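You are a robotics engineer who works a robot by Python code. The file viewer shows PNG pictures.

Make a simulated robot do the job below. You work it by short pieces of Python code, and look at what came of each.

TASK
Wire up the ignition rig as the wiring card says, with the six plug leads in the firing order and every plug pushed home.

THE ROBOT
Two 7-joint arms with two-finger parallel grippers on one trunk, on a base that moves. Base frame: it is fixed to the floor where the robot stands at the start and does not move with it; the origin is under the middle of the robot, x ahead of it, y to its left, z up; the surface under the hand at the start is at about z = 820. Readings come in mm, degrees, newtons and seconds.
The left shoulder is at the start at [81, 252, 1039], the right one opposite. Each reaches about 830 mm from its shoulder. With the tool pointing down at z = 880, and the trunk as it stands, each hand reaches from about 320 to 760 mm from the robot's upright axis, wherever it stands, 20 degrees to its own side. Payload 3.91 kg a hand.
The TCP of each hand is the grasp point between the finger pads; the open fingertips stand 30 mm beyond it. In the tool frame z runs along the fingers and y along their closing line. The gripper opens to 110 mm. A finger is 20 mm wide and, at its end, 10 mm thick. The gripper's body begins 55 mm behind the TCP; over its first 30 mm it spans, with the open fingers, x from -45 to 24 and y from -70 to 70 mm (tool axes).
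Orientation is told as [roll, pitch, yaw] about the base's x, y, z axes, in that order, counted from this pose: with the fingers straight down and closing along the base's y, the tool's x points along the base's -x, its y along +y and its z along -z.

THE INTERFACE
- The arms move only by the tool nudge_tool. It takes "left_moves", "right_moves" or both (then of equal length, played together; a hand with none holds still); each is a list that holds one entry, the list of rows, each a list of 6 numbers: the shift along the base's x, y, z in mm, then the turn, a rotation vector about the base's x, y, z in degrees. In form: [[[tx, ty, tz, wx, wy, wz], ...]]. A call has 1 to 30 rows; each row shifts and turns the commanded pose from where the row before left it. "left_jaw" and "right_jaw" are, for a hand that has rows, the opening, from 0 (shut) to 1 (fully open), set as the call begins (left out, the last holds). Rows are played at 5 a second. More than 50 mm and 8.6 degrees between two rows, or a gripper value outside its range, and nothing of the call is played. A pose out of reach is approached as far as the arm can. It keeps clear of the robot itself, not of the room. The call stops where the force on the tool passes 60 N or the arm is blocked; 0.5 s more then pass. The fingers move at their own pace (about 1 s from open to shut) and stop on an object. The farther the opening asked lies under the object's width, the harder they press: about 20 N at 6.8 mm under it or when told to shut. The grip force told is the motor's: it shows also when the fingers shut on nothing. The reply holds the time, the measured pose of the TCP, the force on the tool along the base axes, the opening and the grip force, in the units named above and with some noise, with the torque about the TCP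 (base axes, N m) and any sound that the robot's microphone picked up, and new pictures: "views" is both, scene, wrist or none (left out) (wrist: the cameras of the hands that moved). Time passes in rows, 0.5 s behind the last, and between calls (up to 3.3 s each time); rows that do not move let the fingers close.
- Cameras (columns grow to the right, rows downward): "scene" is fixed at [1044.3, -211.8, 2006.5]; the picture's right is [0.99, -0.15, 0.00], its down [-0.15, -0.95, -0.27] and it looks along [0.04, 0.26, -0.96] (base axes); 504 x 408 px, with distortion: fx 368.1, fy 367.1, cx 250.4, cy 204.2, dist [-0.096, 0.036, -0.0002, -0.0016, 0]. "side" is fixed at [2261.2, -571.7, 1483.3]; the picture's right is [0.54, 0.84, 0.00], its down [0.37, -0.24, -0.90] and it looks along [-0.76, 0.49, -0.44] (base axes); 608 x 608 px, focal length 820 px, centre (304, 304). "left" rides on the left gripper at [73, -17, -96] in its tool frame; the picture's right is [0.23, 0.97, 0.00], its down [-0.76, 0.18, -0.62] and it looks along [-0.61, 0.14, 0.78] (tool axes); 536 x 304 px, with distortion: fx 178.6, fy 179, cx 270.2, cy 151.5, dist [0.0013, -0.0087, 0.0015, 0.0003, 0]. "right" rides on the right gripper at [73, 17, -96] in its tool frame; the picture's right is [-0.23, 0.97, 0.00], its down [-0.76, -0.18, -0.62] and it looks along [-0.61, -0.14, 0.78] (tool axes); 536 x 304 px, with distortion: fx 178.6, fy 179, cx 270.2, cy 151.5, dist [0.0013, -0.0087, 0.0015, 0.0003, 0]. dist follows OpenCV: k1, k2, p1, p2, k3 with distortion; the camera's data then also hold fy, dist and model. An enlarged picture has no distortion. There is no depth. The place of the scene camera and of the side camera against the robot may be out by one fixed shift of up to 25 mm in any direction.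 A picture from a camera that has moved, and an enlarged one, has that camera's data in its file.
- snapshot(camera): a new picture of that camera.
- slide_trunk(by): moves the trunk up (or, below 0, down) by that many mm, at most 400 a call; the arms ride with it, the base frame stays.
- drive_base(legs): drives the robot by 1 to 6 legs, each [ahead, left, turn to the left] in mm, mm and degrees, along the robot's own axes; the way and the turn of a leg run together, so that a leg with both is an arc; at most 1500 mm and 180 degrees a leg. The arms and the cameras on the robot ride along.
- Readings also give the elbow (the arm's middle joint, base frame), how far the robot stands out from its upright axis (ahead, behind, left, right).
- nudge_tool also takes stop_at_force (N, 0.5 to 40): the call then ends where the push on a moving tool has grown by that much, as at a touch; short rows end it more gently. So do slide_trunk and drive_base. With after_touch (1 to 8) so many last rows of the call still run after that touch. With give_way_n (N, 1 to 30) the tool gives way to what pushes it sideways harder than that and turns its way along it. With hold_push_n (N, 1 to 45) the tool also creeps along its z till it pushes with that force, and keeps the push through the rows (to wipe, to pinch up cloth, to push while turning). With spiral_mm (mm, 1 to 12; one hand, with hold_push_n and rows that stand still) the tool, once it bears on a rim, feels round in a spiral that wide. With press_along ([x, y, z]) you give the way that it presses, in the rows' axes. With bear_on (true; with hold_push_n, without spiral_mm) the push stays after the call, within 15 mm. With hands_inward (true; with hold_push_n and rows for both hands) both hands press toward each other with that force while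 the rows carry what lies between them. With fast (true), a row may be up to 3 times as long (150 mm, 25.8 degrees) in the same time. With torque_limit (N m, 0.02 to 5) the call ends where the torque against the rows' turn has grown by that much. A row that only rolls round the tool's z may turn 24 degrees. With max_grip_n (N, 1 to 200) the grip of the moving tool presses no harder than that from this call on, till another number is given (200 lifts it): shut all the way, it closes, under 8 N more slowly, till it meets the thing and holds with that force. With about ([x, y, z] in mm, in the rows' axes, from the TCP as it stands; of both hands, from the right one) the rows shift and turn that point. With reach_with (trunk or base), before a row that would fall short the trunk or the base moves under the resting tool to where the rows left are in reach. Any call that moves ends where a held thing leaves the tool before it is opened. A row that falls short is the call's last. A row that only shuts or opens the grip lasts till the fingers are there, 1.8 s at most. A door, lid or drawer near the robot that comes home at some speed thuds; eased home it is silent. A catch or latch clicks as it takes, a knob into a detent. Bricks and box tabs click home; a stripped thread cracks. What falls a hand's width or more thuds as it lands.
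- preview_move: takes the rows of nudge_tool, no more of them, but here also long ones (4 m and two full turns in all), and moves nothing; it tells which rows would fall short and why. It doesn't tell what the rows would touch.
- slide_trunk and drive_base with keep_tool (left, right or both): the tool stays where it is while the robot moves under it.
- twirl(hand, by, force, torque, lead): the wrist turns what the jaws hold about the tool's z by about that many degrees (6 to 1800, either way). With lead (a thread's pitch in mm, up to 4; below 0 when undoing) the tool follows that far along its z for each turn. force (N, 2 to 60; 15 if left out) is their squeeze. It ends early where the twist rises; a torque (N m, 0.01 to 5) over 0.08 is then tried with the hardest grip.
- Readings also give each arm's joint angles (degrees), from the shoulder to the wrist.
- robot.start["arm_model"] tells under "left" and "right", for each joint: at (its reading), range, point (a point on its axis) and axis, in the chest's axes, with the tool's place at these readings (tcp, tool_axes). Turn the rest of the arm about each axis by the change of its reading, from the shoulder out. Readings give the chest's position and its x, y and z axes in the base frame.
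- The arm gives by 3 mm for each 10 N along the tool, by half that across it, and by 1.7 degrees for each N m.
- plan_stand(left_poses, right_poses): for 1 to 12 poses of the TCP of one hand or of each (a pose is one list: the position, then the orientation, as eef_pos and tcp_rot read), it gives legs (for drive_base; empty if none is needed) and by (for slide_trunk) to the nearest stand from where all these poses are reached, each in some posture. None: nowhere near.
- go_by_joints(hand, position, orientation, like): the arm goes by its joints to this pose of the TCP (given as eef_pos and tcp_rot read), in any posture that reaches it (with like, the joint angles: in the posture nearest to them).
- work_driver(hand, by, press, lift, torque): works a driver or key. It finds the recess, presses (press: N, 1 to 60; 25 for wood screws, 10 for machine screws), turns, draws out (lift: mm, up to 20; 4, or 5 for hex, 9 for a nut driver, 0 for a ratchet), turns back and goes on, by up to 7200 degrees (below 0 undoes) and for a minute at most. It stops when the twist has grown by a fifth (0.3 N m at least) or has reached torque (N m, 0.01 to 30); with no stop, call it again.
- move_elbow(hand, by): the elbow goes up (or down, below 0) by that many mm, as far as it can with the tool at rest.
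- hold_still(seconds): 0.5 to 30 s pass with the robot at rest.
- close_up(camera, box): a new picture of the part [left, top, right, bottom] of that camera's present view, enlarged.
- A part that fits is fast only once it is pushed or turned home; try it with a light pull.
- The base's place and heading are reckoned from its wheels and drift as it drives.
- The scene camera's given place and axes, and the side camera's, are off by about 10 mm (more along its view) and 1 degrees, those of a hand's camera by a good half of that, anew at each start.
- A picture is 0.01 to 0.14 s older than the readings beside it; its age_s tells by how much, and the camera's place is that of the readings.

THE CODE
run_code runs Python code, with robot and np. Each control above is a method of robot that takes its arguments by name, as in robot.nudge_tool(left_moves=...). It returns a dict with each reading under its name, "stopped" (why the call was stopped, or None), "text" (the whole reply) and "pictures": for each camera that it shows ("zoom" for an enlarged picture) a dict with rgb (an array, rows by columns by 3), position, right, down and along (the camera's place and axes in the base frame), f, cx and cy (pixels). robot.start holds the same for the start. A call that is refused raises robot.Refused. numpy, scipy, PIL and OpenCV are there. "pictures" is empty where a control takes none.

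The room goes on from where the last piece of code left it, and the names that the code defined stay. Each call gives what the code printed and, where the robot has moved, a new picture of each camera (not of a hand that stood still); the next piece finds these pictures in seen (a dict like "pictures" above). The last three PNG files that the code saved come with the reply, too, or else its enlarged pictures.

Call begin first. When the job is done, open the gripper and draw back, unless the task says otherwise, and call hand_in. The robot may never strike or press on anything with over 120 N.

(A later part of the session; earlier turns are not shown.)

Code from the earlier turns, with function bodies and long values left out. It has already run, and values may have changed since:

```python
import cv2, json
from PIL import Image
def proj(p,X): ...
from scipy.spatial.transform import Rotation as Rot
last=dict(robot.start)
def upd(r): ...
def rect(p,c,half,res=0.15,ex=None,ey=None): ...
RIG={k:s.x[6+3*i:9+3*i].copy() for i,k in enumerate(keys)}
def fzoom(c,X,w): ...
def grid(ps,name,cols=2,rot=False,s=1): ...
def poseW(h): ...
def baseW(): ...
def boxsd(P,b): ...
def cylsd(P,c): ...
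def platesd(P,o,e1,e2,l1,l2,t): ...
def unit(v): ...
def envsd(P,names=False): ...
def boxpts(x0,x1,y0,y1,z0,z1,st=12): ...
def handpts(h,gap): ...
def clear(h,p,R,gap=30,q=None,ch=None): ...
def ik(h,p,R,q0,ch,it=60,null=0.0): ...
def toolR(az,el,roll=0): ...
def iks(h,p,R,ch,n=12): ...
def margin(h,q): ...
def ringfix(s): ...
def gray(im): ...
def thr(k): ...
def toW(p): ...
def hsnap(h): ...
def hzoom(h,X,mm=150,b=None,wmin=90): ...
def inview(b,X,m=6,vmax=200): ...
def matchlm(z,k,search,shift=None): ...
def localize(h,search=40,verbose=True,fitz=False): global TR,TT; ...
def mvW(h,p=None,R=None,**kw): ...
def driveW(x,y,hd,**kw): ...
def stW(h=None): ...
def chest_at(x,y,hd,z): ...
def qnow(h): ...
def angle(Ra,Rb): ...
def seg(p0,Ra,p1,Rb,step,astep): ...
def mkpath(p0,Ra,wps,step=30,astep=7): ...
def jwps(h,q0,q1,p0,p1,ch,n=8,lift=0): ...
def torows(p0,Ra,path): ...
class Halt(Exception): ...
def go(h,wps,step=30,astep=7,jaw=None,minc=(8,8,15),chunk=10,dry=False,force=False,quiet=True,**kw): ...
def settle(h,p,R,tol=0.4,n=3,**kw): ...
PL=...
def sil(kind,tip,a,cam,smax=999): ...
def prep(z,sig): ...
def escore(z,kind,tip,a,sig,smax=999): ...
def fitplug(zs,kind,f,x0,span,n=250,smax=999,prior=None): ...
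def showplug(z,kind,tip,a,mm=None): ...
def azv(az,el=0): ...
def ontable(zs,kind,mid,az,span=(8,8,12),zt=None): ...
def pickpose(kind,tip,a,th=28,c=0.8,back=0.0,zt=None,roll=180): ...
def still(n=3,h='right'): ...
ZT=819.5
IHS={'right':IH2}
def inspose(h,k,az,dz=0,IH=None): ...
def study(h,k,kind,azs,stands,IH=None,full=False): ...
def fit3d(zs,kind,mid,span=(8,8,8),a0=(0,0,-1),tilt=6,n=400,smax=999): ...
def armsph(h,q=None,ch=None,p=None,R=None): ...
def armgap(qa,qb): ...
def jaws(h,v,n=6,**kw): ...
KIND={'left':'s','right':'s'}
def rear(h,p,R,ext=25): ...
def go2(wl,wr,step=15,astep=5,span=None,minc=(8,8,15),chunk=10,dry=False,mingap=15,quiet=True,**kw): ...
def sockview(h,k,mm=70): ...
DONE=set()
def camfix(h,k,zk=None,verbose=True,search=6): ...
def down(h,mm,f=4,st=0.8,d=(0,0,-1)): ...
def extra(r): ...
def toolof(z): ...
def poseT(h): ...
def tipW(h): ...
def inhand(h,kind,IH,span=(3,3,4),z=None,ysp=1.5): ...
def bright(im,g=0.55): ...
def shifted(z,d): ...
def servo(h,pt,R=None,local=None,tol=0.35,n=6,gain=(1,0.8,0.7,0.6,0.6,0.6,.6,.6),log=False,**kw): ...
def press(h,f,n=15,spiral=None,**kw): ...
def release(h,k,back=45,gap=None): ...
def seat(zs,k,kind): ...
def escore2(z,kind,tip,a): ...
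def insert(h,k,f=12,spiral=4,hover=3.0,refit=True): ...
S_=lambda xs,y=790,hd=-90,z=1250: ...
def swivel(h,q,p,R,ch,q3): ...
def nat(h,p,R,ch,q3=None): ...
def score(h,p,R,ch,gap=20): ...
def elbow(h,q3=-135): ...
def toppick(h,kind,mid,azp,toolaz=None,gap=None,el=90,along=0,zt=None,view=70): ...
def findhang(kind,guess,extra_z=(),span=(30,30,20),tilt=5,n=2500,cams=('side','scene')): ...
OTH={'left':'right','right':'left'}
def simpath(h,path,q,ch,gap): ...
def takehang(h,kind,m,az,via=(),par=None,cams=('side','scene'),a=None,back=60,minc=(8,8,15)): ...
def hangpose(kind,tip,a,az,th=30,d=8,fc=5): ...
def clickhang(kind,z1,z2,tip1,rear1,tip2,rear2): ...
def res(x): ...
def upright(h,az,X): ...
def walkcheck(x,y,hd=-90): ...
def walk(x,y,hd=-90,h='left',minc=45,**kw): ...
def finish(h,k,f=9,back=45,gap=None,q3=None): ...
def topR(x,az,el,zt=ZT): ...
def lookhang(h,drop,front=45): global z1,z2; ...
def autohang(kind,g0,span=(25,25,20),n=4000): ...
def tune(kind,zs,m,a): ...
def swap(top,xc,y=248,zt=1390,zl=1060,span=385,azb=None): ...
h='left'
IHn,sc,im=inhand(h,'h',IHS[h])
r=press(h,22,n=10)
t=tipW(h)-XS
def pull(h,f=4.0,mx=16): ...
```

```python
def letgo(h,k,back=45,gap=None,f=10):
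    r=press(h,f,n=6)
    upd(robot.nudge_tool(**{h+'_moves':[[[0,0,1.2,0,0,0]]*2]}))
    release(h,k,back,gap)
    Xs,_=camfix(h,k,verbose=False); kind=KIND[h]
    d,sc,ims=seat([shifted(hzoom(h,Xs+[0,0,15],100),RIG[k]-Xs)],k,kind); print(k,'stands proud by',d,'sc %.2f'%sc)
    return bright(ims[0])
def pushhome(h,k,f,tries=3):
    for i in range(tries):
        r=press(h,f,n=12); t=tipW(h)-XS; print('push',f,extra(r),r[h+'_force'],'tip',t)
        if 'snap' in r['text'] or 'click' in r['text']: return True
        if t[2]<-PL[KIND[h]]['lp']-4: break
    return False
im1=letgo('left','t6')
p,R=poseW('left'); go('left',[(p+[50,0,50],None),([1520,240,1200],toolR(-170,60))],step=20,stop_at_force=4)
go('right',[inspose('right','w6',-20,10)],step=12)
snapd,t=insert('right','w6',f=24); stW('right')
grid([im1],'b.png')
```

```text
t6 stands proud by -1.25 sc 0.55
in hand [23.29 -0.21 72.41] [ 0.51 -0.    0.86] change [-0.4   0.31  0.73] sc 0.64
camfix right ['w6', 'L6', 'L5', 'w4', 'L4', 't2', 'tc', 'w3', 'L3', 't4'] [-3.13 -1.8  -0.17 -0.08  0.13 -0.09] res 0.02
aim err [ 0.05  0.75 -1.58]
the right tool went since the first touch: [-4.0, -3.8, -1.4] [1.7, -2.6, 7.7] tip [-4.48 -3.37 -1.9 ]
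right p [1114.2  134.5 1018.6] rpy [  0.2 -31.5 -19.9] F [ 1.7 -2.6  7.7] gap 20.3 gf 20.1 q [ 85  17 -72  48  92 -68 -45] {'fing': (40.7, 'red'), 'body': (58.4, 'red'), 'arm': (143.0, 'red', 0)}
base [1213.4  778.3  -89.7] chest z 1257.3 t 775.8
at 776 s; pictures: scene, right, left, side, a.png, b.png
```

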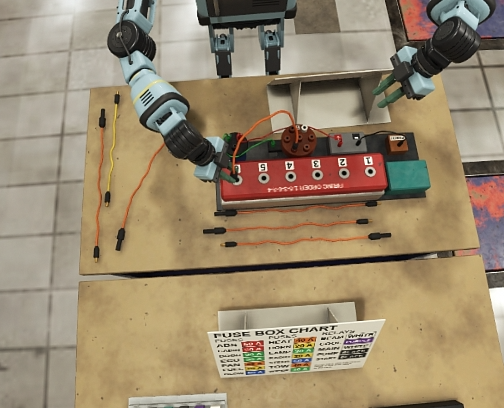

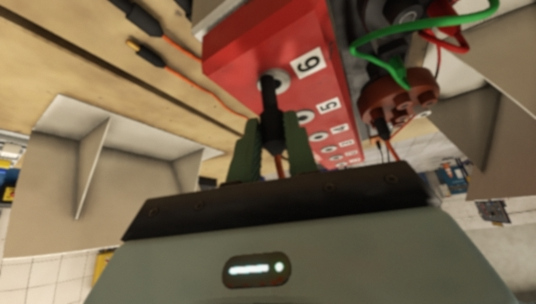

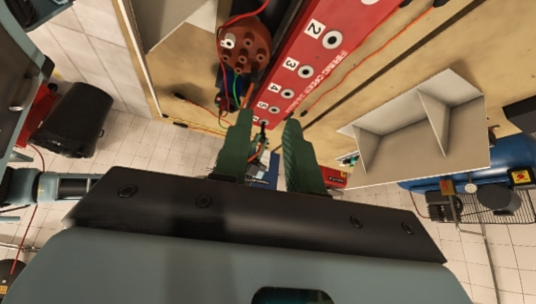

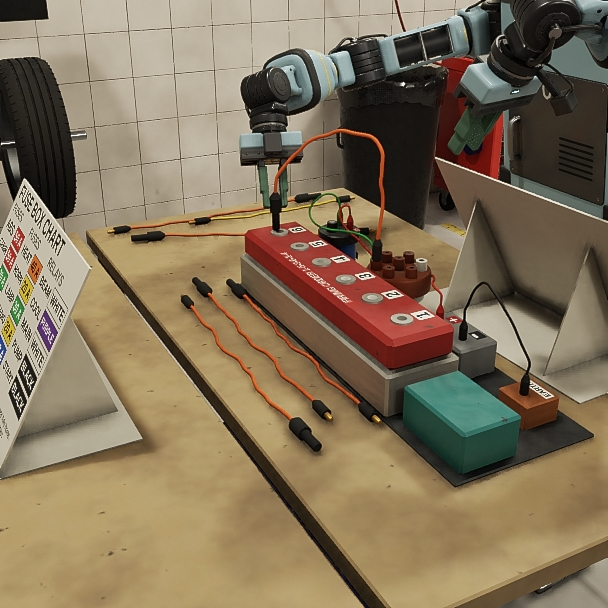

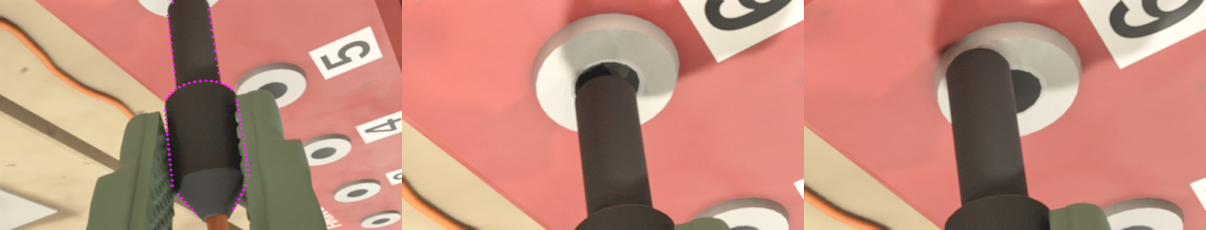

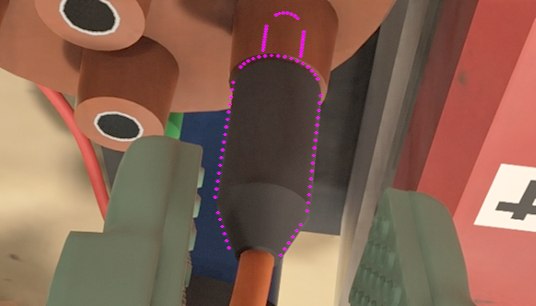

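```python
h='right'
upd(robot.nudge_tool(right_moves=[[[0,0,3,0,0,0]]*3+[[0.]*6]]))
def relfit(h,k,cams=('side','scene'),other=False,span=(5,5,3),tilt=8):
    """held plug against socket k, from the own camera and fixed ones; updates IHS"""
    kind=KIND[h]; g=PL[kind]; Xs,_=camfix(h,k,verbose=False); d=RIG[k]-Xs
    p,R=poseT(h); p=p+d; a=R@IHS[h][1]; m=p+R@IHS[h][0]-a*(g['lp']+g['lb']/2)
    zs=[shifted(hzoom(h,m-d+a*g['lp']*0.7,{'s':80,'h':95,'b':150}[kind]),d)]+[fzoom(c,m+a*g['lp']*0.5,102 if c=='side' else 84) for c in cams]
    if other:
        o=OTH[h]; Xo,_=camfix(o,k,verbose=False); zs.append(shifted(hzoom(o,m+Xo-RIG[k]+a*g['lp']*0.5,150),RIG[k]-Xo))
    m,t,a,sc=fit3d(zs,kind,m,span,a0=a,tilt=tilt,n=600)
    new=(R.T@(t-p),R.T@a); print('tip-socket',t-RIG[k],'axis',a,'sc %.2f'%sc,'in hand',new,'was',IHS[h])
    return new,Xs,[showplug(z,kind,t,a) for z in zs]
new,Xs,ims=relfit(h,'w6')
grid([ims[0],ims[1][150:456,36:572],ims[2][50:356]],'a.png',cols=3,s=0.8); stW(h)
```

```text
tip-socket [-13.53   0.91   3.55] axis [-0.09  0.04 -1.  ] sc 0.59 in hand (array([28.15,  0.92, 66.63]), array([0.59, 0.  , 0.81])) was (array([23.44, -0.16, 71.88]), array([ 0.51, -0.01,  0.86]))
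right p [1113.8  135.8 1022.1] rpy [  0.5 -30.7 -20.2] F [-0.4 -0.5  0.5] gap 20.3 gf 19.8 q [ 85  17 -72  49  92 -69 -44] {'fing': (44.0, 'red'), 'body': (61.9, 'red'), 'arm': (147.2, 'red', 0)}
base [1213.5  778.3  -89.7] chest z 1257.3 t 777.3
at 777 s; pictures: scene, right, side, a.png
```

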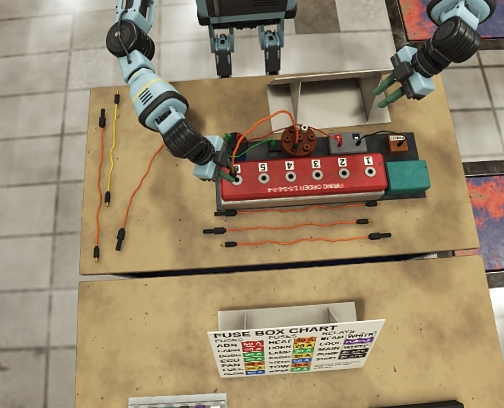

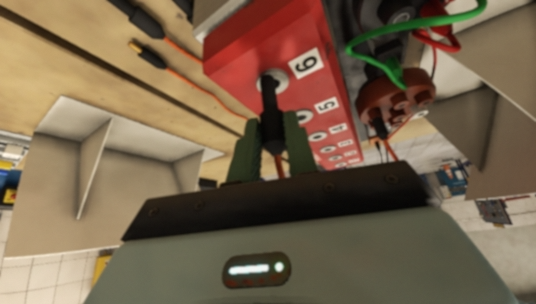

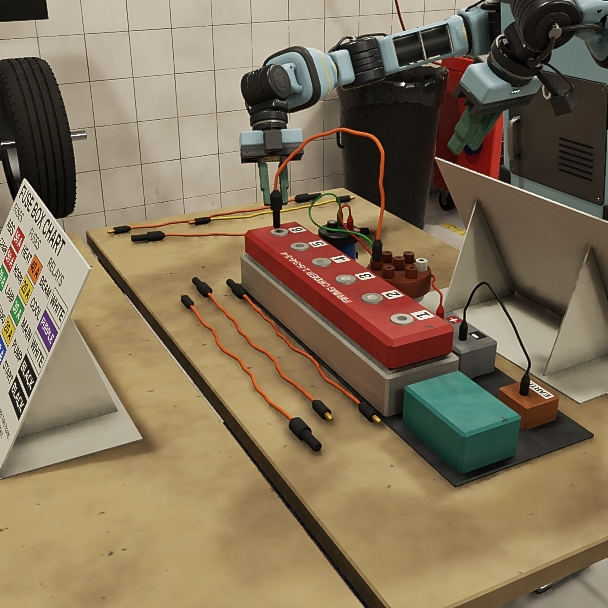

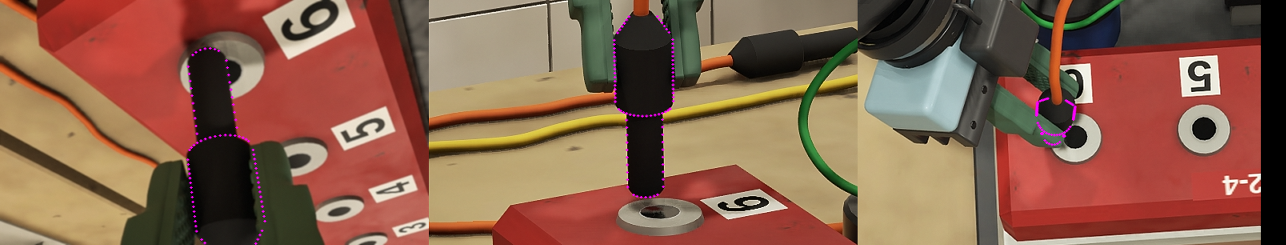

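```python
IHS[h]=new
def aim(h,k,hover=4,cams=('side','scene'),other=False,n=3,tol=1.2,first=None):
    global XS
    for i in range(n):
        if i or first is None:
            new,Xs,ims=relfit(h,k,cams,other,span=(5,5,3) if i==0 else (2.5,2.5,2),tilt=6 if i==0 else 3); IHS[h]=new
        else: Xs=first
        p,R=poseT(h); e=p+R@IHS[h][0]-Xs; v=R@IHS[h][1]
        if (i or first is None) and np.linalg.norm(e[:2])<tol and v[2]<-0.9994 and e[2]<hover+2.5: break
        Rb=Rot.from_rotvec(np.cross(v,[0,0,-1.])).as_matrix()@R
        servo(h,Xs+[0,0,hover],Rb,IHS[h][0],tol=0.7,n=3)
    XS=Xs; cr=lambda i:i[(i.shape[0]-306)//2:(i.shape[0]+306)//2]
    return [bright(cr(i),0.7) for i in ims]
ims=aim(h,'w6',first=Xs)
r=press(h,24,n=15,spiral=3); t=tipW(h)-XS; print(extra(r),r[h+'_force'],'tip',t)
grid(ims[:2]+[fzoom('side',XS+[0,0,25],102)['rgb'][150:456,36:572]],'a.png',cols=3,s=0.75)
```

```text
tip-socket [ 0.28 -1.65  2.9 ] axis [ 0.03 -0.01 -1.  ] sc 0.60 in hand (array([26.67,  0.6 , 67.29]), array([ 0.56, -0.  ,  0.83])) was (array([28.15,  0.92, 66.63]), array([0.59, 0.  , 0.81]))
tip-socket [-0.18  0.15  4.1 ] axis [-0.01  0.01 -1.  ] sc 0.61 in hand (array([27.39,  0.9 , 66.85]), array([0.58, 0.  , 0.82])) was (array([26.67,  0.6 , 67.29]), array([ 0.56, -0.  ,  0.83]))
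the right tool went since the first touch: [-1.2, 0.3, -36.7] | heard: snap | stopped in row 15 (right hand): it sank and bears again, or is held from two sides; the commanded pose is now the measured one [1.0, 1.6, 0.0] tip [  2.32  -1.14 -36.86]
at 785 s; pictures: scene, right, side, a.png
```

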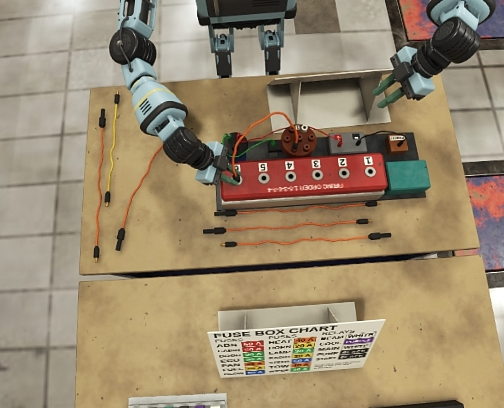

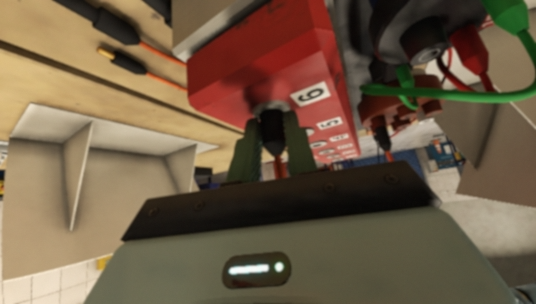

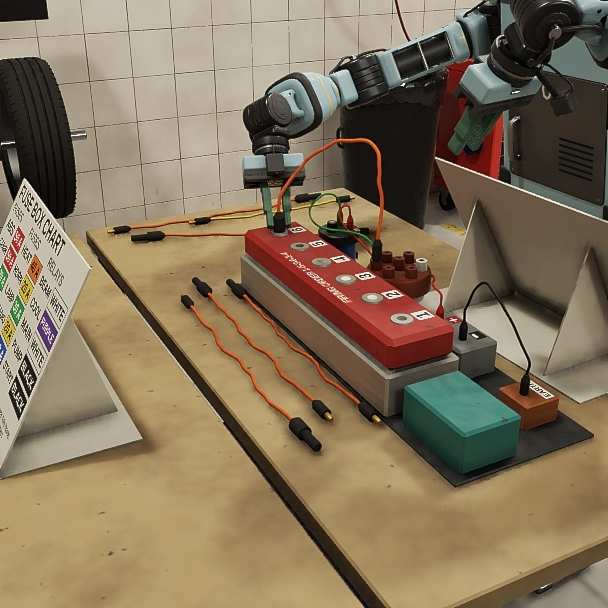

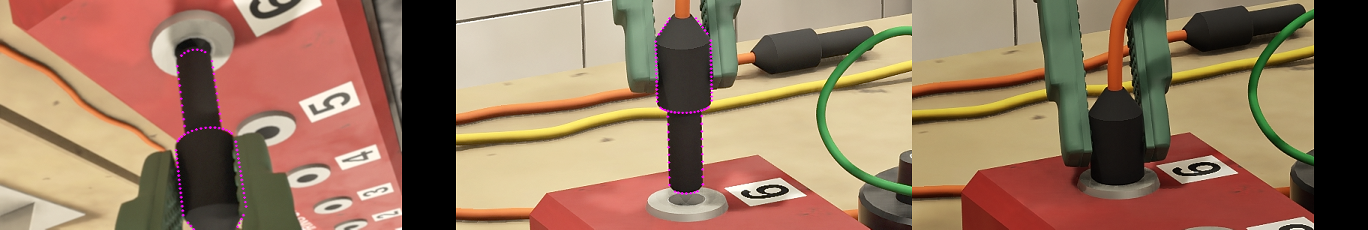

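```python
if not pull(h,4): raise Halt('loose')
im1=letgo(h,'w6')
p,R=poseW(h); go(h,[(p+[-60,20,50],None),([900,300,1200],toolR(-40,60))],step=20,stop_at_force=4); stW()
z1=fzoom('side',[1230,200,1040],260); z2=fzoom('scene',[1260,200,1020],130)
grid([z1['rgb'][100:508],z2],'a.png'); grid([im1],'b.png',s=0.6)
```

```text
pull True [(-1.2, -1.2), (-1.5, -1.1), (-0.5, -1.1), (-3.8, -1.1), (-6.3, -1.0)]
w6 stands proud by 0.0 sc 0.85
left p [1518.5  240.2 1199.5] rpy [  -0.1  -30.3 -169.8] F [ 0.  -0.3 -0.6] gap 25.5 gf 0.1 q [ 124   48 -113   73  133  -76  -61] {'fing': (139.9, 'card'), 'body': (146.2, 'card'), 'arm': (209.4, 'card', 3)}
right p [ 901.8  301.6 1202. ] rpy [ -0.1 -29.9 -39.7] F [0.  0.1 0. ] gap 31.5 gf 0.0 q [ 89  64 -58 104  97 -84 -10] {'fing': (281.9, 'Pc1'), 'body': (301.2, 'Pc1'), 'arm': (372.4, 'table', 7)}
base [1213.5  778.3  -89.7] chest z 1258.5 t 808.8
at 809 s; pictures: scene, right, side, a.png, b.png
```

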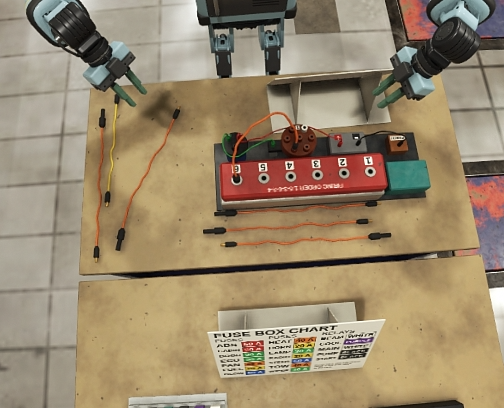

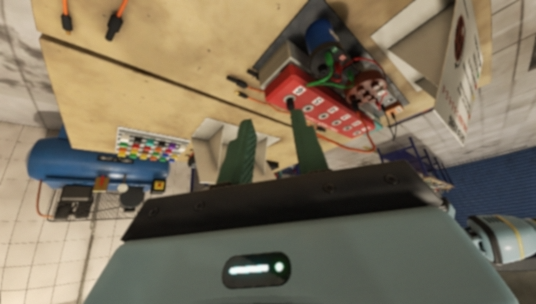

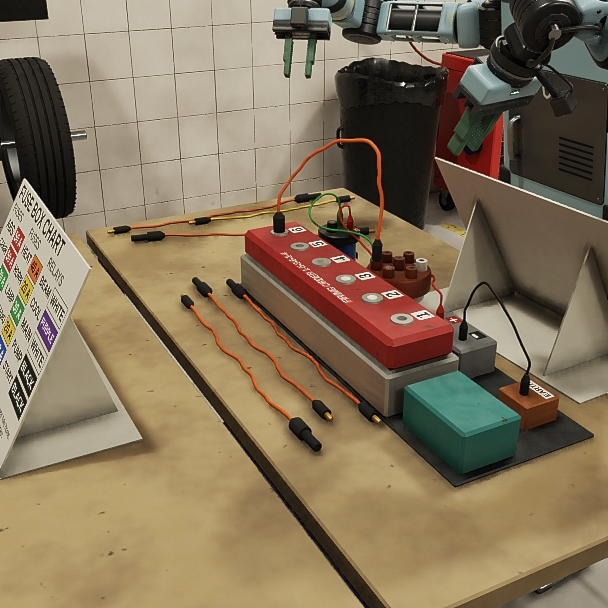

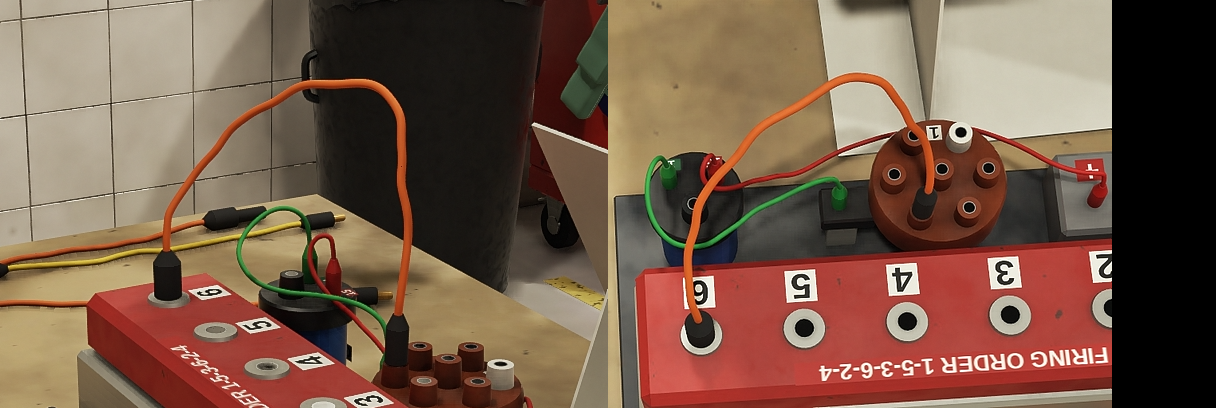

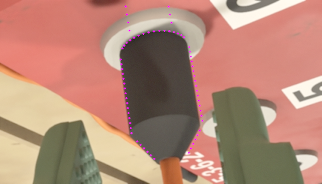

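```python
def cmask(im,col):
    hsv=cv2.cvtColor(im,cv2.COLOR_RGB2HSV); H,S_,V=[hsv[...,i].astype(int) for i in range(3)]
    if col=='o': return (H>=6)&(H<=14)&(S_>170)&(V>110)
    return (H>=21)&(H<=31)&(S_>150)&(V>130)
def carve(box=(1080,1620,-20,400,960,1220),st=4,cols='o',hands=()):
    c=np.array([(box[0]+box[1])/2,(box[2]+box[3])/2,(box[4]+box[5])/2])
    zs=[fzoom('scene',c,230),fzoom('side',c,380)]+[hzoom(h,c,650) for h in hands]
    G=np.stack(np.meshgrid(*[np.arange(box[2*i],box[2*i+1],st,dtype=float) for i in range(3)]),-1).reshape(-1,3); out=[]
    for col in cols:
        P=G
        for z in zs:
            m=cv2.dilate(cmask(z['rgb'],col).astype(np.uint8),np.ones((2,2) if z['cam'] in('scene','side') else (5,5)))>0
            if len(P)<2: break
            uv=np.round(proj(z,P)).astype(int); H,W=m.shape; ins=(uv[:,0]>=0)&(uv[:,0]<W)&(uv[:,1]>=0)&(uv[:,1]<H)
            k=np.zeros(len(P),bool); k[ins]=m[uv[ins,1],uv[ins,0]]; P=P[k]
        out.append(P)
    return np.vstack(out),zs
def plan_view(P,name,box=(1060,1640,-20,400),s=1.3,marks=()):
    W=int((box[1]-box[0])*s); H=int((box[3]-box[2])*s); im=np.full((H,W,3),255,np.uint8); f=lambda x,y:(int((x-box[0])*s),int((box[3]-y)*s))
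    for x in range(1100,box[1],100): cv2.line(im,f(x,box[2]),f(x,box[3]),(220,220,220)); cv2.putText(im,str(x),f(x,box[3]-12),0,0.4,(0,0,0))
    for y in range(0,box[3],100): cv2.line(im,f(box[0],y),f(box[1],y),(220,220,220)); cv2.putText(im,str(y),f(box[0],y),0,0.4,(0,0,0))
    for k,v in RIG.items():
        if box[0]<v[0]<box[1]: cv2.circle(im,f(*v[:2]),7,(0,0,0),-1 if k in DONE else 1)
    P=P[np.argsort(P[:,2])]; C=cv2.applyColorMap(np.clip((P[:,2]-960)/200*255,0,255).astype(np.uint8)[:,None],cv2.COLORMAP_JET)[:,0,::-1]
    for p,c in zip(P,C): cv2.circle(im,f(*p[:2]),2,tuple(int(x) for x in c),-1)
    for m in marks: cv2.circle(im,f(*m[:2]),2,(160,160,160),1)
    if name: Image.fromarray(im).save(name)
    return im
P,zs=carve(); print(len(P))
for x in range(1130,1340,20):
    k=(abs(P[:,0]-x)<5)&(P[:,2]>1000)
    if k.any(): print(x,np.round(P[k][np.argmax(P[k][:,2])]),end=' ')
plan_view(P,'a.png');
```

```text
1167
1130 [1132.  160. 1048.] 1150 [1152.  192. 1088.] 1170 [1172.  204. 1104.] 1190 [1192.  224. 1120.] 1210 [1208.  224. 1124.] 1230 [1232.  236. 1128.] 1250 [1248.  244. 1128.] 1270 [1268.  168. 1140.] 1290 [1292.  156. 1148.] 1310 [1308.  164. 1152.] 1330 [1332.  132. 1160.]
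at 809 s; pictures: a.png
```

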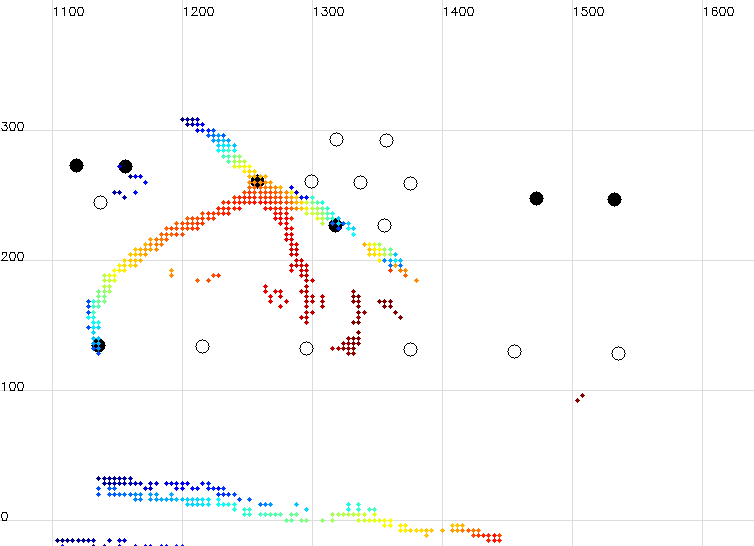

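```python
def findcable(z,c,col='o',r=22,zc=None):
    zc=ZT+3.2 if zc is None else zc; c=np.array([c[0],c[1],zc]); im,ok=rect(z,c,r+12,0.3); m=cmask(im,col)&ok
    j,i=np.nonzero(m); n=m.shape[0]//2; P=np.stack([(i-n)*0.3,-(j-n)*0.3],1)
    if len(P)<50: raise Halt('no cable')
    c0=P[np.argmin(np.linalg.norm(P,axis=1))]; Q=P[np.linalg.norm(P-c0,axis=1)<14]; mu=Q.mean(0); d=np.linalg.svd(Q-mu)[2][0]
    mu=mu-d*(mu@d); return c[:2]+mu,np.degrees(np.arctan2(d[1],d[0]))
def pinch(h,xy,toolaz,col='o',el=90,gap=26):
    xy,az=findcable(fzoom('scene',[xy[0],xy[1],ZT+3],84),xy,col)
    def tp(xy,az):
        az=az if abs((az-toolaz+180)%360-180)<90 else az+180; p,R=topR(xy,az,el,ZT-0.4); return p,R
    p,R=tp(xy,az); p0,_=poseW(h)
    go(h,[([p[0],p[1],max(p[2]+160,min(p0[2],p[2]+260))],R),(p+[0,0,60],R)],jaw=gap/110)
    z=hzoom(h,[xy[0],xy[1],ZT+3],130); xy,az=findcable(z,xy,col); p,R=tp(xy,az); print('cable',xy,az)
    go(h,[(p+[0,0,12],R)],step=15,minc=(3,5,15)); servo(h,p+[0,0,12],R,tol=1,n=2)
    r=down(h,15,3,st=1.0); print('touch',bool(r['stopped']),poseW(h)[0][2]-p[2])
    if r['stopped']: upd(robot.nudge_tool(**{h+'_moves':[[[0,0,1.0,0,0,0]]]}))
    jaws(h,0); print('gap',last[h+'_finger_gap']); KIND[h]='h'
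    p,R=poseT(h); IHS[h]=(np.array([0,0,27.+25+53.5]),np.array([0,0,1.]))
    grid([z,hzoom(h,p+R@[0,0,27],100)],'a.png')
    if not 3<last[h+'_finger_gap']<8: raise Halt('bad pinch')
go('left',[([1500,270,1300],toolR(-150,55))])
walk(930,785); upd(robot.slide_trunk(by=-50))
pinch('right',[803,178],toolaz=-110,el=80); stW('right')
```

```text
walk 2.9s (202.2, 'card', 'left', 'fing') localize: too few []
located [925.7 785.2 -89. ]
cable [805.08 176.24] -129.6663904449775
touch True -1.1807143670356481
gap 5.3
right p [805.7 179.1 852.3] rpy [   0.1  -10.1 -130. ] F [-0.1 -0.5 -0.2] gap 5.3 gf 19.7 q [ 89  16 -82  63  61 -82  89] {'fing': (1.5, 'table'), 'body': (22.8, 'table'), 'arm': (117.9, 'table', 0)}
base [926.1 785.2 -89. ] chest z 1206.1 t 828.1
at 828 s; pictures: scene, right, left, side, a.png
```

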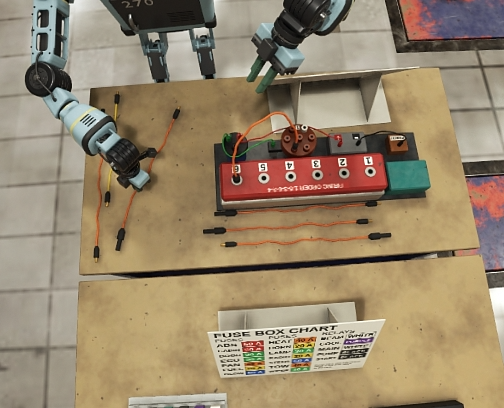

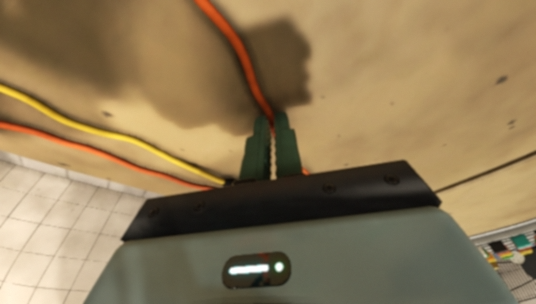

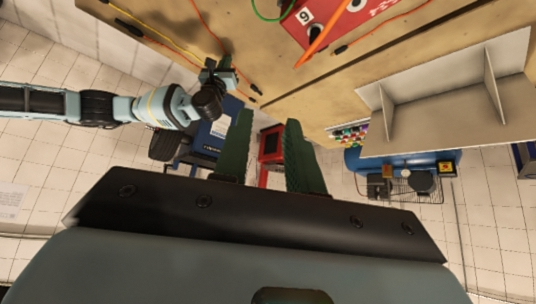

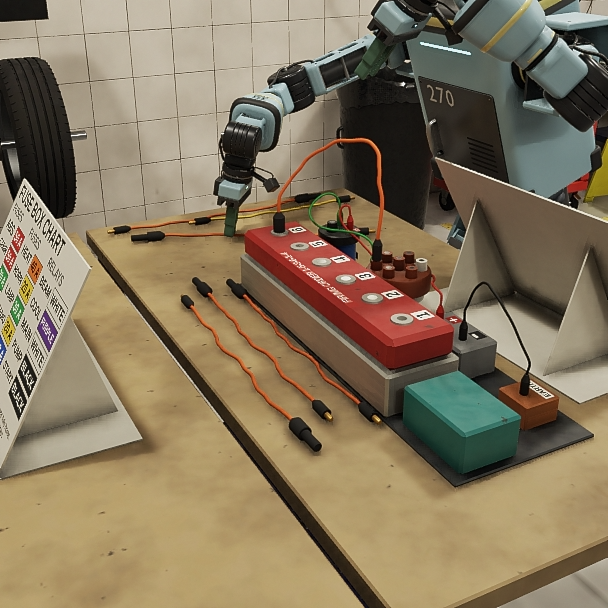

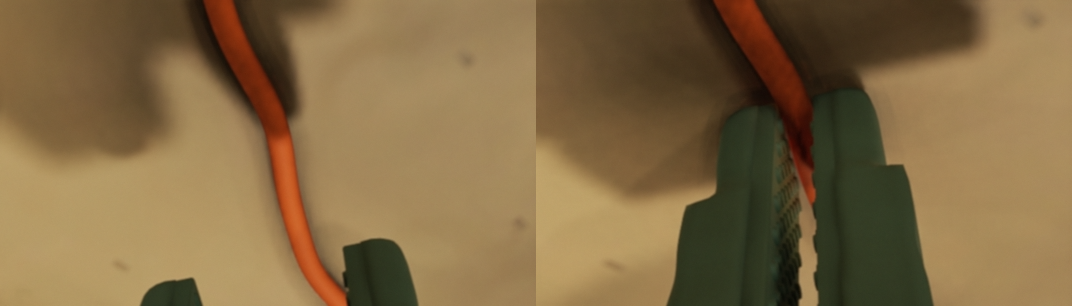

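```python
go('right',[([812,190,950],None)],step=10,minc=(0,5,15)); print(last['right_finger_gap'])
go('right',[([850,240,1100],toolR(-115,78)),([880,250,1220],toolR(-100,72))],step=15); print(last['right_finger_gap'])
upd(robot.slide_trunk(by=46))
go('right',[([880,235,1320],toolR(-90,66))],step=15); upd(robot.hold_still(seconds=6)); stW('right')
z1=fzoom('side',[880,240,1150],260); z2=fzoom('scene',[880,240,1080],110); grid([z1,z2],'a.png')
```

```text
5.3
5.3
right p [ 880.1  237.5 1319.8] rpy [  0.4 -24.1 -90.2] F [ 0.1  0.4 -0.3] gap 5.3 gf 20.2 q [ 117   12  -72   72   78 -103   58] {'fing': (393.0, 'Pw6'), 'body': (406.8, 'Pc1'), 'arm': (417.6, 'table', 10)}
base [926.1 785.2 -89. ] chest z 1254.3 t 844.9
at 846 s; pictures: scene, right, left, side, a.png
```

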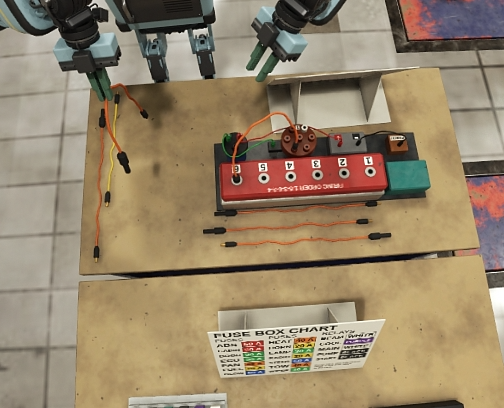

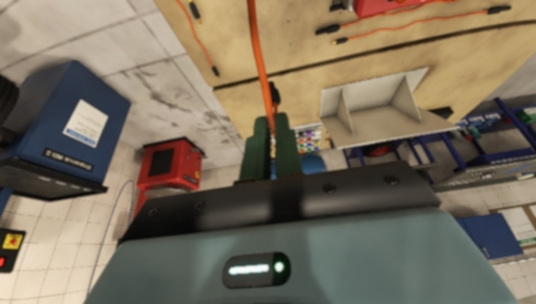

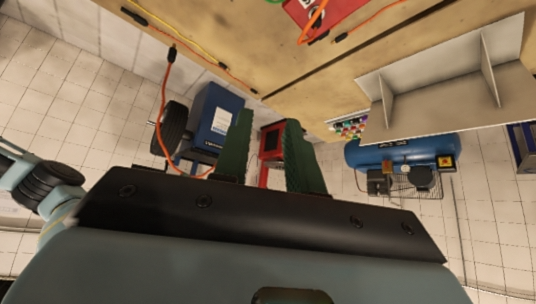

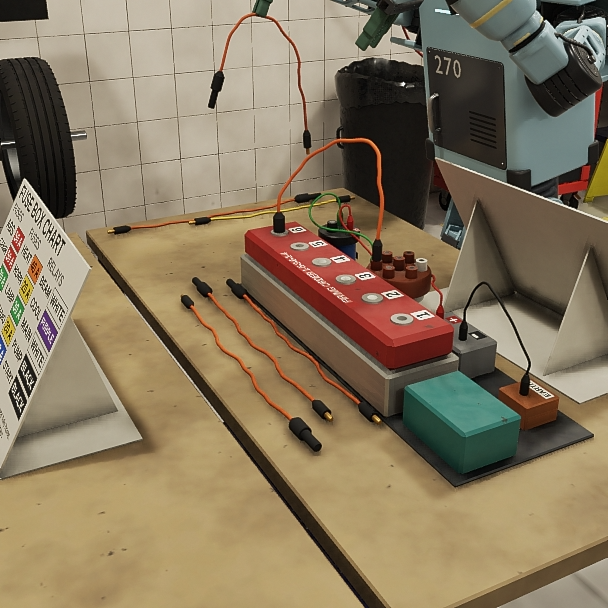

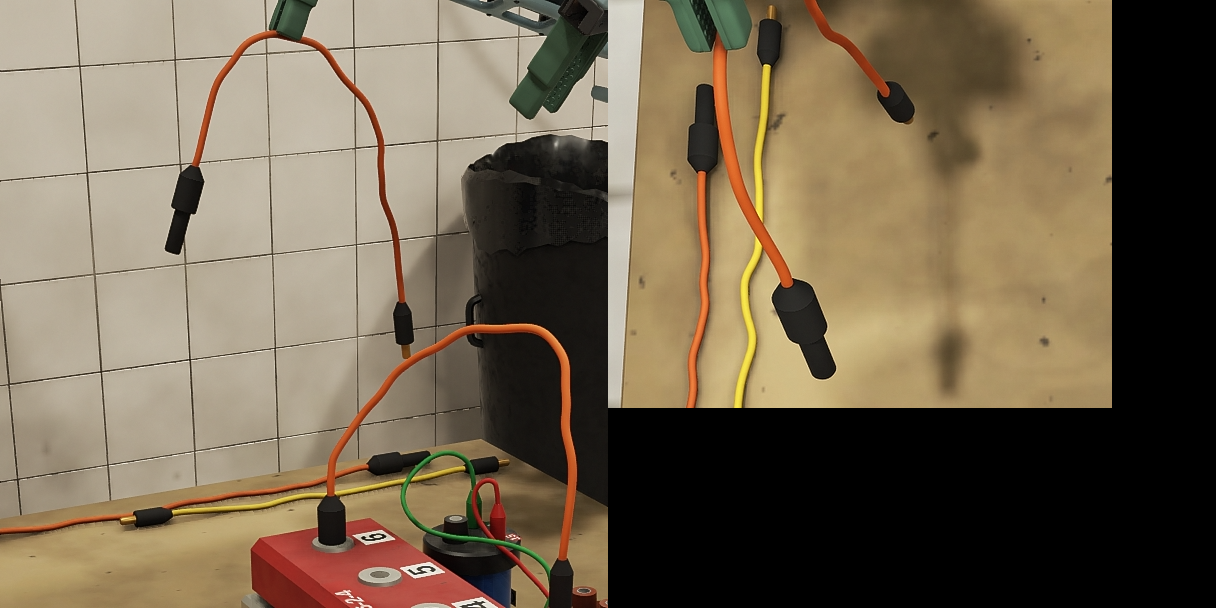

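```python
mb,tb,ab,_=clickhang('b',z1,z2,(173,252),(196,167),(824-608,368),(787-608,286)); p,R=poseW('right'); BOOTREL=(mb-p,ab,-90); print(BOOTREL)
m,t,a,ims=clickhang('h',z1,z2,(406,357),(402,303),(909-608,120),(887-608,87))
takehang('left','h',m,-165,a=a,par=(29,8.5,6),via=[([1060,350,1200],toolR(-160,58))]); stW('left')
```

```text
hang [ 873.46  135.22 1171.09] [-0.04 -0.33 -0.94] sc 0.89 len 72.0
(array([  -6.6 , -102.31, -148.71]), array([-0.04, -0.33, -0.94]), -90)
hang [ 884.76  330.65 1034.51] [ 0.02  0.07 -1.  ] sc 0.92 len 50.5
hang [ 884.55  332.07 1034.82] [ 0.   0.1 -1. ] sc 0.85
  offset in fingers [ 0.78 -0.94 -1.15] sc 0.90
gap 15.8 in hand (array([13.13,  0.31, 51.13]), array([ 0.5 , -0.  ,  0.87])) sc 0.75
left p [ 899.5  331.5 1056.5] rpy [  -6.1  -27.5 -162.1] F [ 0.2 -0.2 -0.5] gap 15.8 gf 20.2 q [ 73  14 -59  95  72 -86  -5] {'fing': (204.2, 'table'), 'body': (168.2, 'Pc1'), 'arm': (50.7, 'card', 7)}
base [926.1 785.2 -89. ] chest z 1253.9 t 855.6
at 856 s; pictures: scene, left, side, a.png
```

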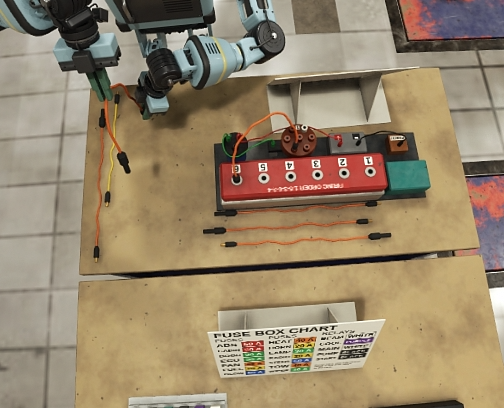

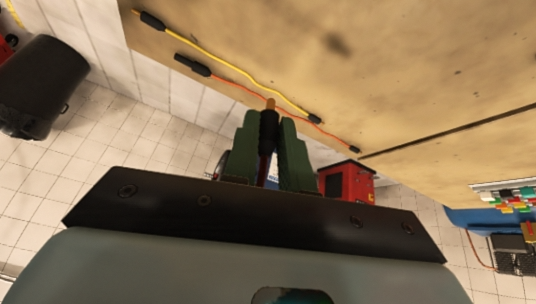

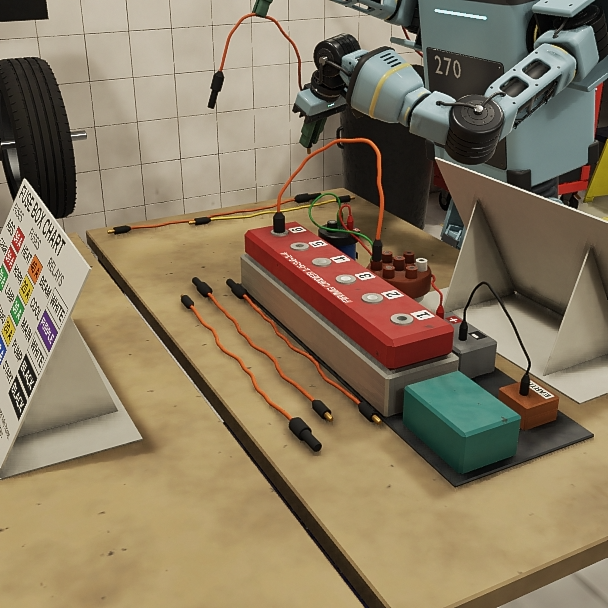

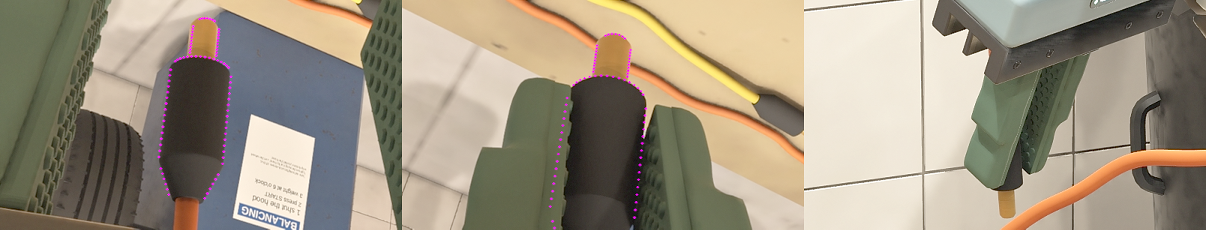

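```python
def holdpose(X,az,el=66):
    R=toolR(az,el); return np.array(X,float)-R@[0,0,27.],R
go2([upright('left',-170,[990,280,1180])],[holdpose([890,215,1370],-85,60)],span=255,step=20)
elbow('left',-130)
walk(1290,780)
go2([upright('left',-170,[1365,268,1130]),upright('left',-170,[1360,268,1050])],[holdpose([1275,195,1330],-85,60),holdpose([1275,195,1270],-85,64)],span=240,step=18)
elbow('left',-135)
go2([upright('left',-170,[1345,265,968]),inspose('left','t2',-170,14)],[holdpose([1270,192,1215],-85,66),holdpose([1262,190,1180],-85,66)],span=235,step=9,chunk=4,minc=(3,6,15),quiet=False); stW()
grid([fzoom('side',[1300,220,1060],260)['rgb'][60:520],hzoom('left',RIG['t2']+[0,0,15],140)],'a.png')
```

```text
walk 4.4s (136.1, 'card', 'left', 'fing') located [1295.1  776.7  -89.2]
plan2 16 ik True {'left': [121, 12, -135, 85, 143, -29, -44], 'right': [108, 13, -77, 76, 73, -93, 56]} lim 11 {'fing': (9.4, 'Pt6', 'left', 14), 'body': (15.2, 'Pt6', 'left', 15), 'arm': (63.1, 'card', 0, 'left', 14)} gap (73, 7, 3, 15) span 198 every row is in reach
left p [1314.8  263.6 1007.1] rpy [   0.2  -29.9 -170.5] F [ 0.4  0.9 -0.5] gap 15.8 gf 19.9 q [ 115   18 -125   86  126  -35  -34] {'fing': (10.3, 'Pt6'), 'body': (16.5, 'Pt6'), 'arm': (63.2, 'card', 0)}
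right p [1261.4  202.2 1205.7] rpy [ -0.  -24.3 -85. ] F [ 0.3 -0.1 -0.5] gap 5.3 gf 20.4 q [108  13 -78  76  73 -92  57] {'fing': (190.4, 'card'), 'body': (159.9, 'card'), 'arm': (221.1, 'card', 3)}
base [1295.4  776.8  -89.2] chest z 1250.6 t 880.0
at 881 s; pictures: scene, right, left, side, a.png
```

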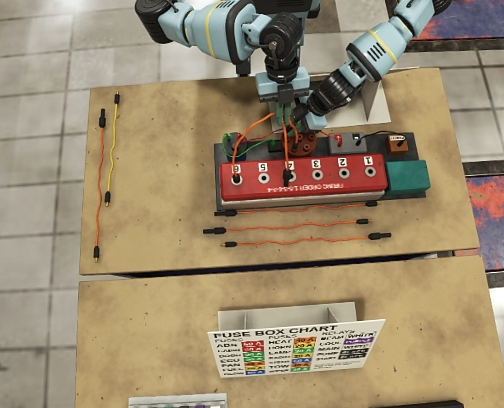

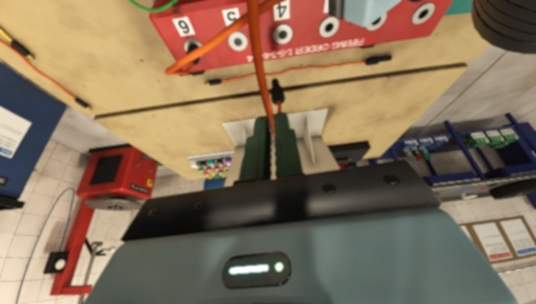

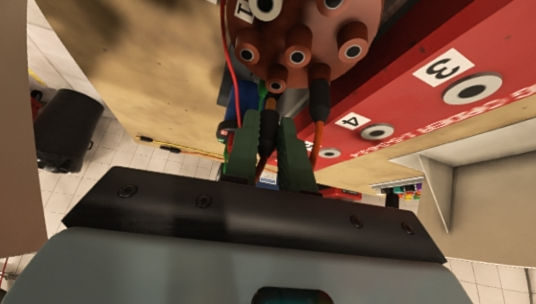

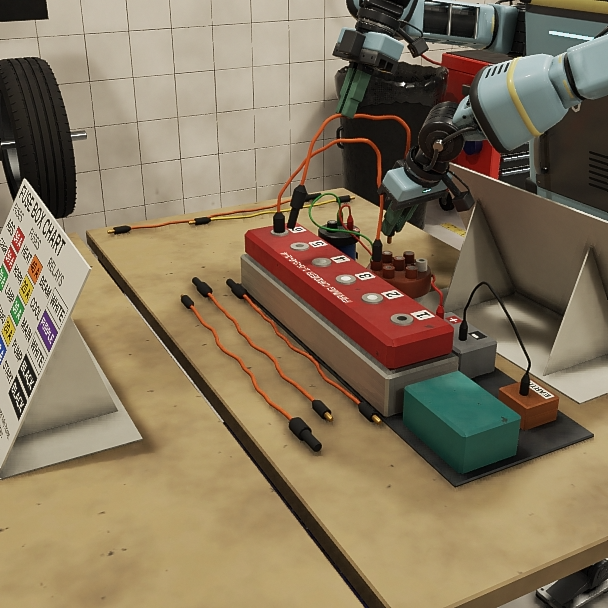

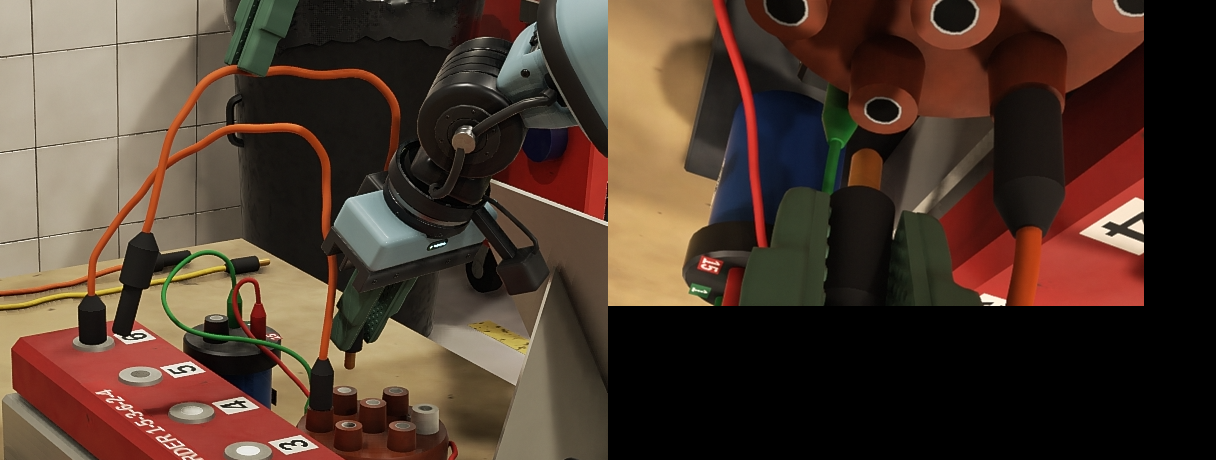

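```python
def plug(h,k,f=24,cams=('side',),other=False,hover=4,spiral=3):
    ims=aim(h,k,hover,cams,other)
    p,R=poseT(h); e=p+R@IHS[h][0]-XS
    if np.linalg.norm(e[:2])>2.5: grid(ims,'a.png'); raise Halt('aim off')
    r=press(h,f,n=15,spiral=spiral); t=tipW(h)-XS; print(extra(r),r[h+'_force'],'tip',t); ok='snap' in r['text']
    if not ok and t[2]<-6: ok=pushhome(h,k,f,2)
    grid(ims[:2]+[bright(hzoom(h,XS+[0,0,12],100),0.7)],'a.png',cols=3,s=0.75)
    return ok
ok=plug('left','t2'); print(ok); stW('left')
```

```text
tip-socket [ 1.59  3.09 17.23] axis [-0.02  0.04 -1.  ] sc 0.58 in hand (array([13.39,  0.11, 50.49]), array([ 0.49, -0.04,  0.87])) was (array([13.13,  0.31, 51.13]), array([ 0.5 , -0.  ,  0.87]))
tip-socket [ 0.52 -1.35  4.18] axis [ 0.04  0.02 -1.  ] sc 0.53 in hand (array([13.78, -0.02, 50.71]), array([ 0.52, -0.05,  0.85])) was (array([13.39,  0.11, 50.49]), array([ 0.49, -0.04,  0.87]))
tip-socket [1.09 0.14 4.8 ] axis [-0.02 -0.02 -1.  ] sc 0.56 in hand (array([13.53,  0.08, 50.54]), array([ 0.5 , -0.04,  0.86])) was (array([13.78, -0.02, 50.71]), array([ 0.52, -0.05,  0.85]))
the left tool went since the first touch: [1.1, -0.4, -5.4] | stopped in row 15 (left hand): it sank and bears again, or is held from two sides; the commanded pose is now the measured one [-0.1, 1.8, 1.3] tip [ 0.28  0.91 -9.83]
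push 24 heard: snap [-0.3, 3.5, 21.2] tip [ -0.46   0.72 -15.82]
True
left p [1316.1  262.6  973.9] rpy [   3.9  -34.6 -172.6] F [-0.3  3.5 21.2] gap 15.8 gf 20.2 q [ 110   20 -125   86  122  -27  -36] {'fing': (2.0, 't2'), 'body': (3.9, 'Pt6'), 'arm': (34.8, 'card', 2)}
base [1295.4  776.8  -89.2] chest z 1250.1 t 929.2
at 929 s; pictures: scene, left, side, a.png
```

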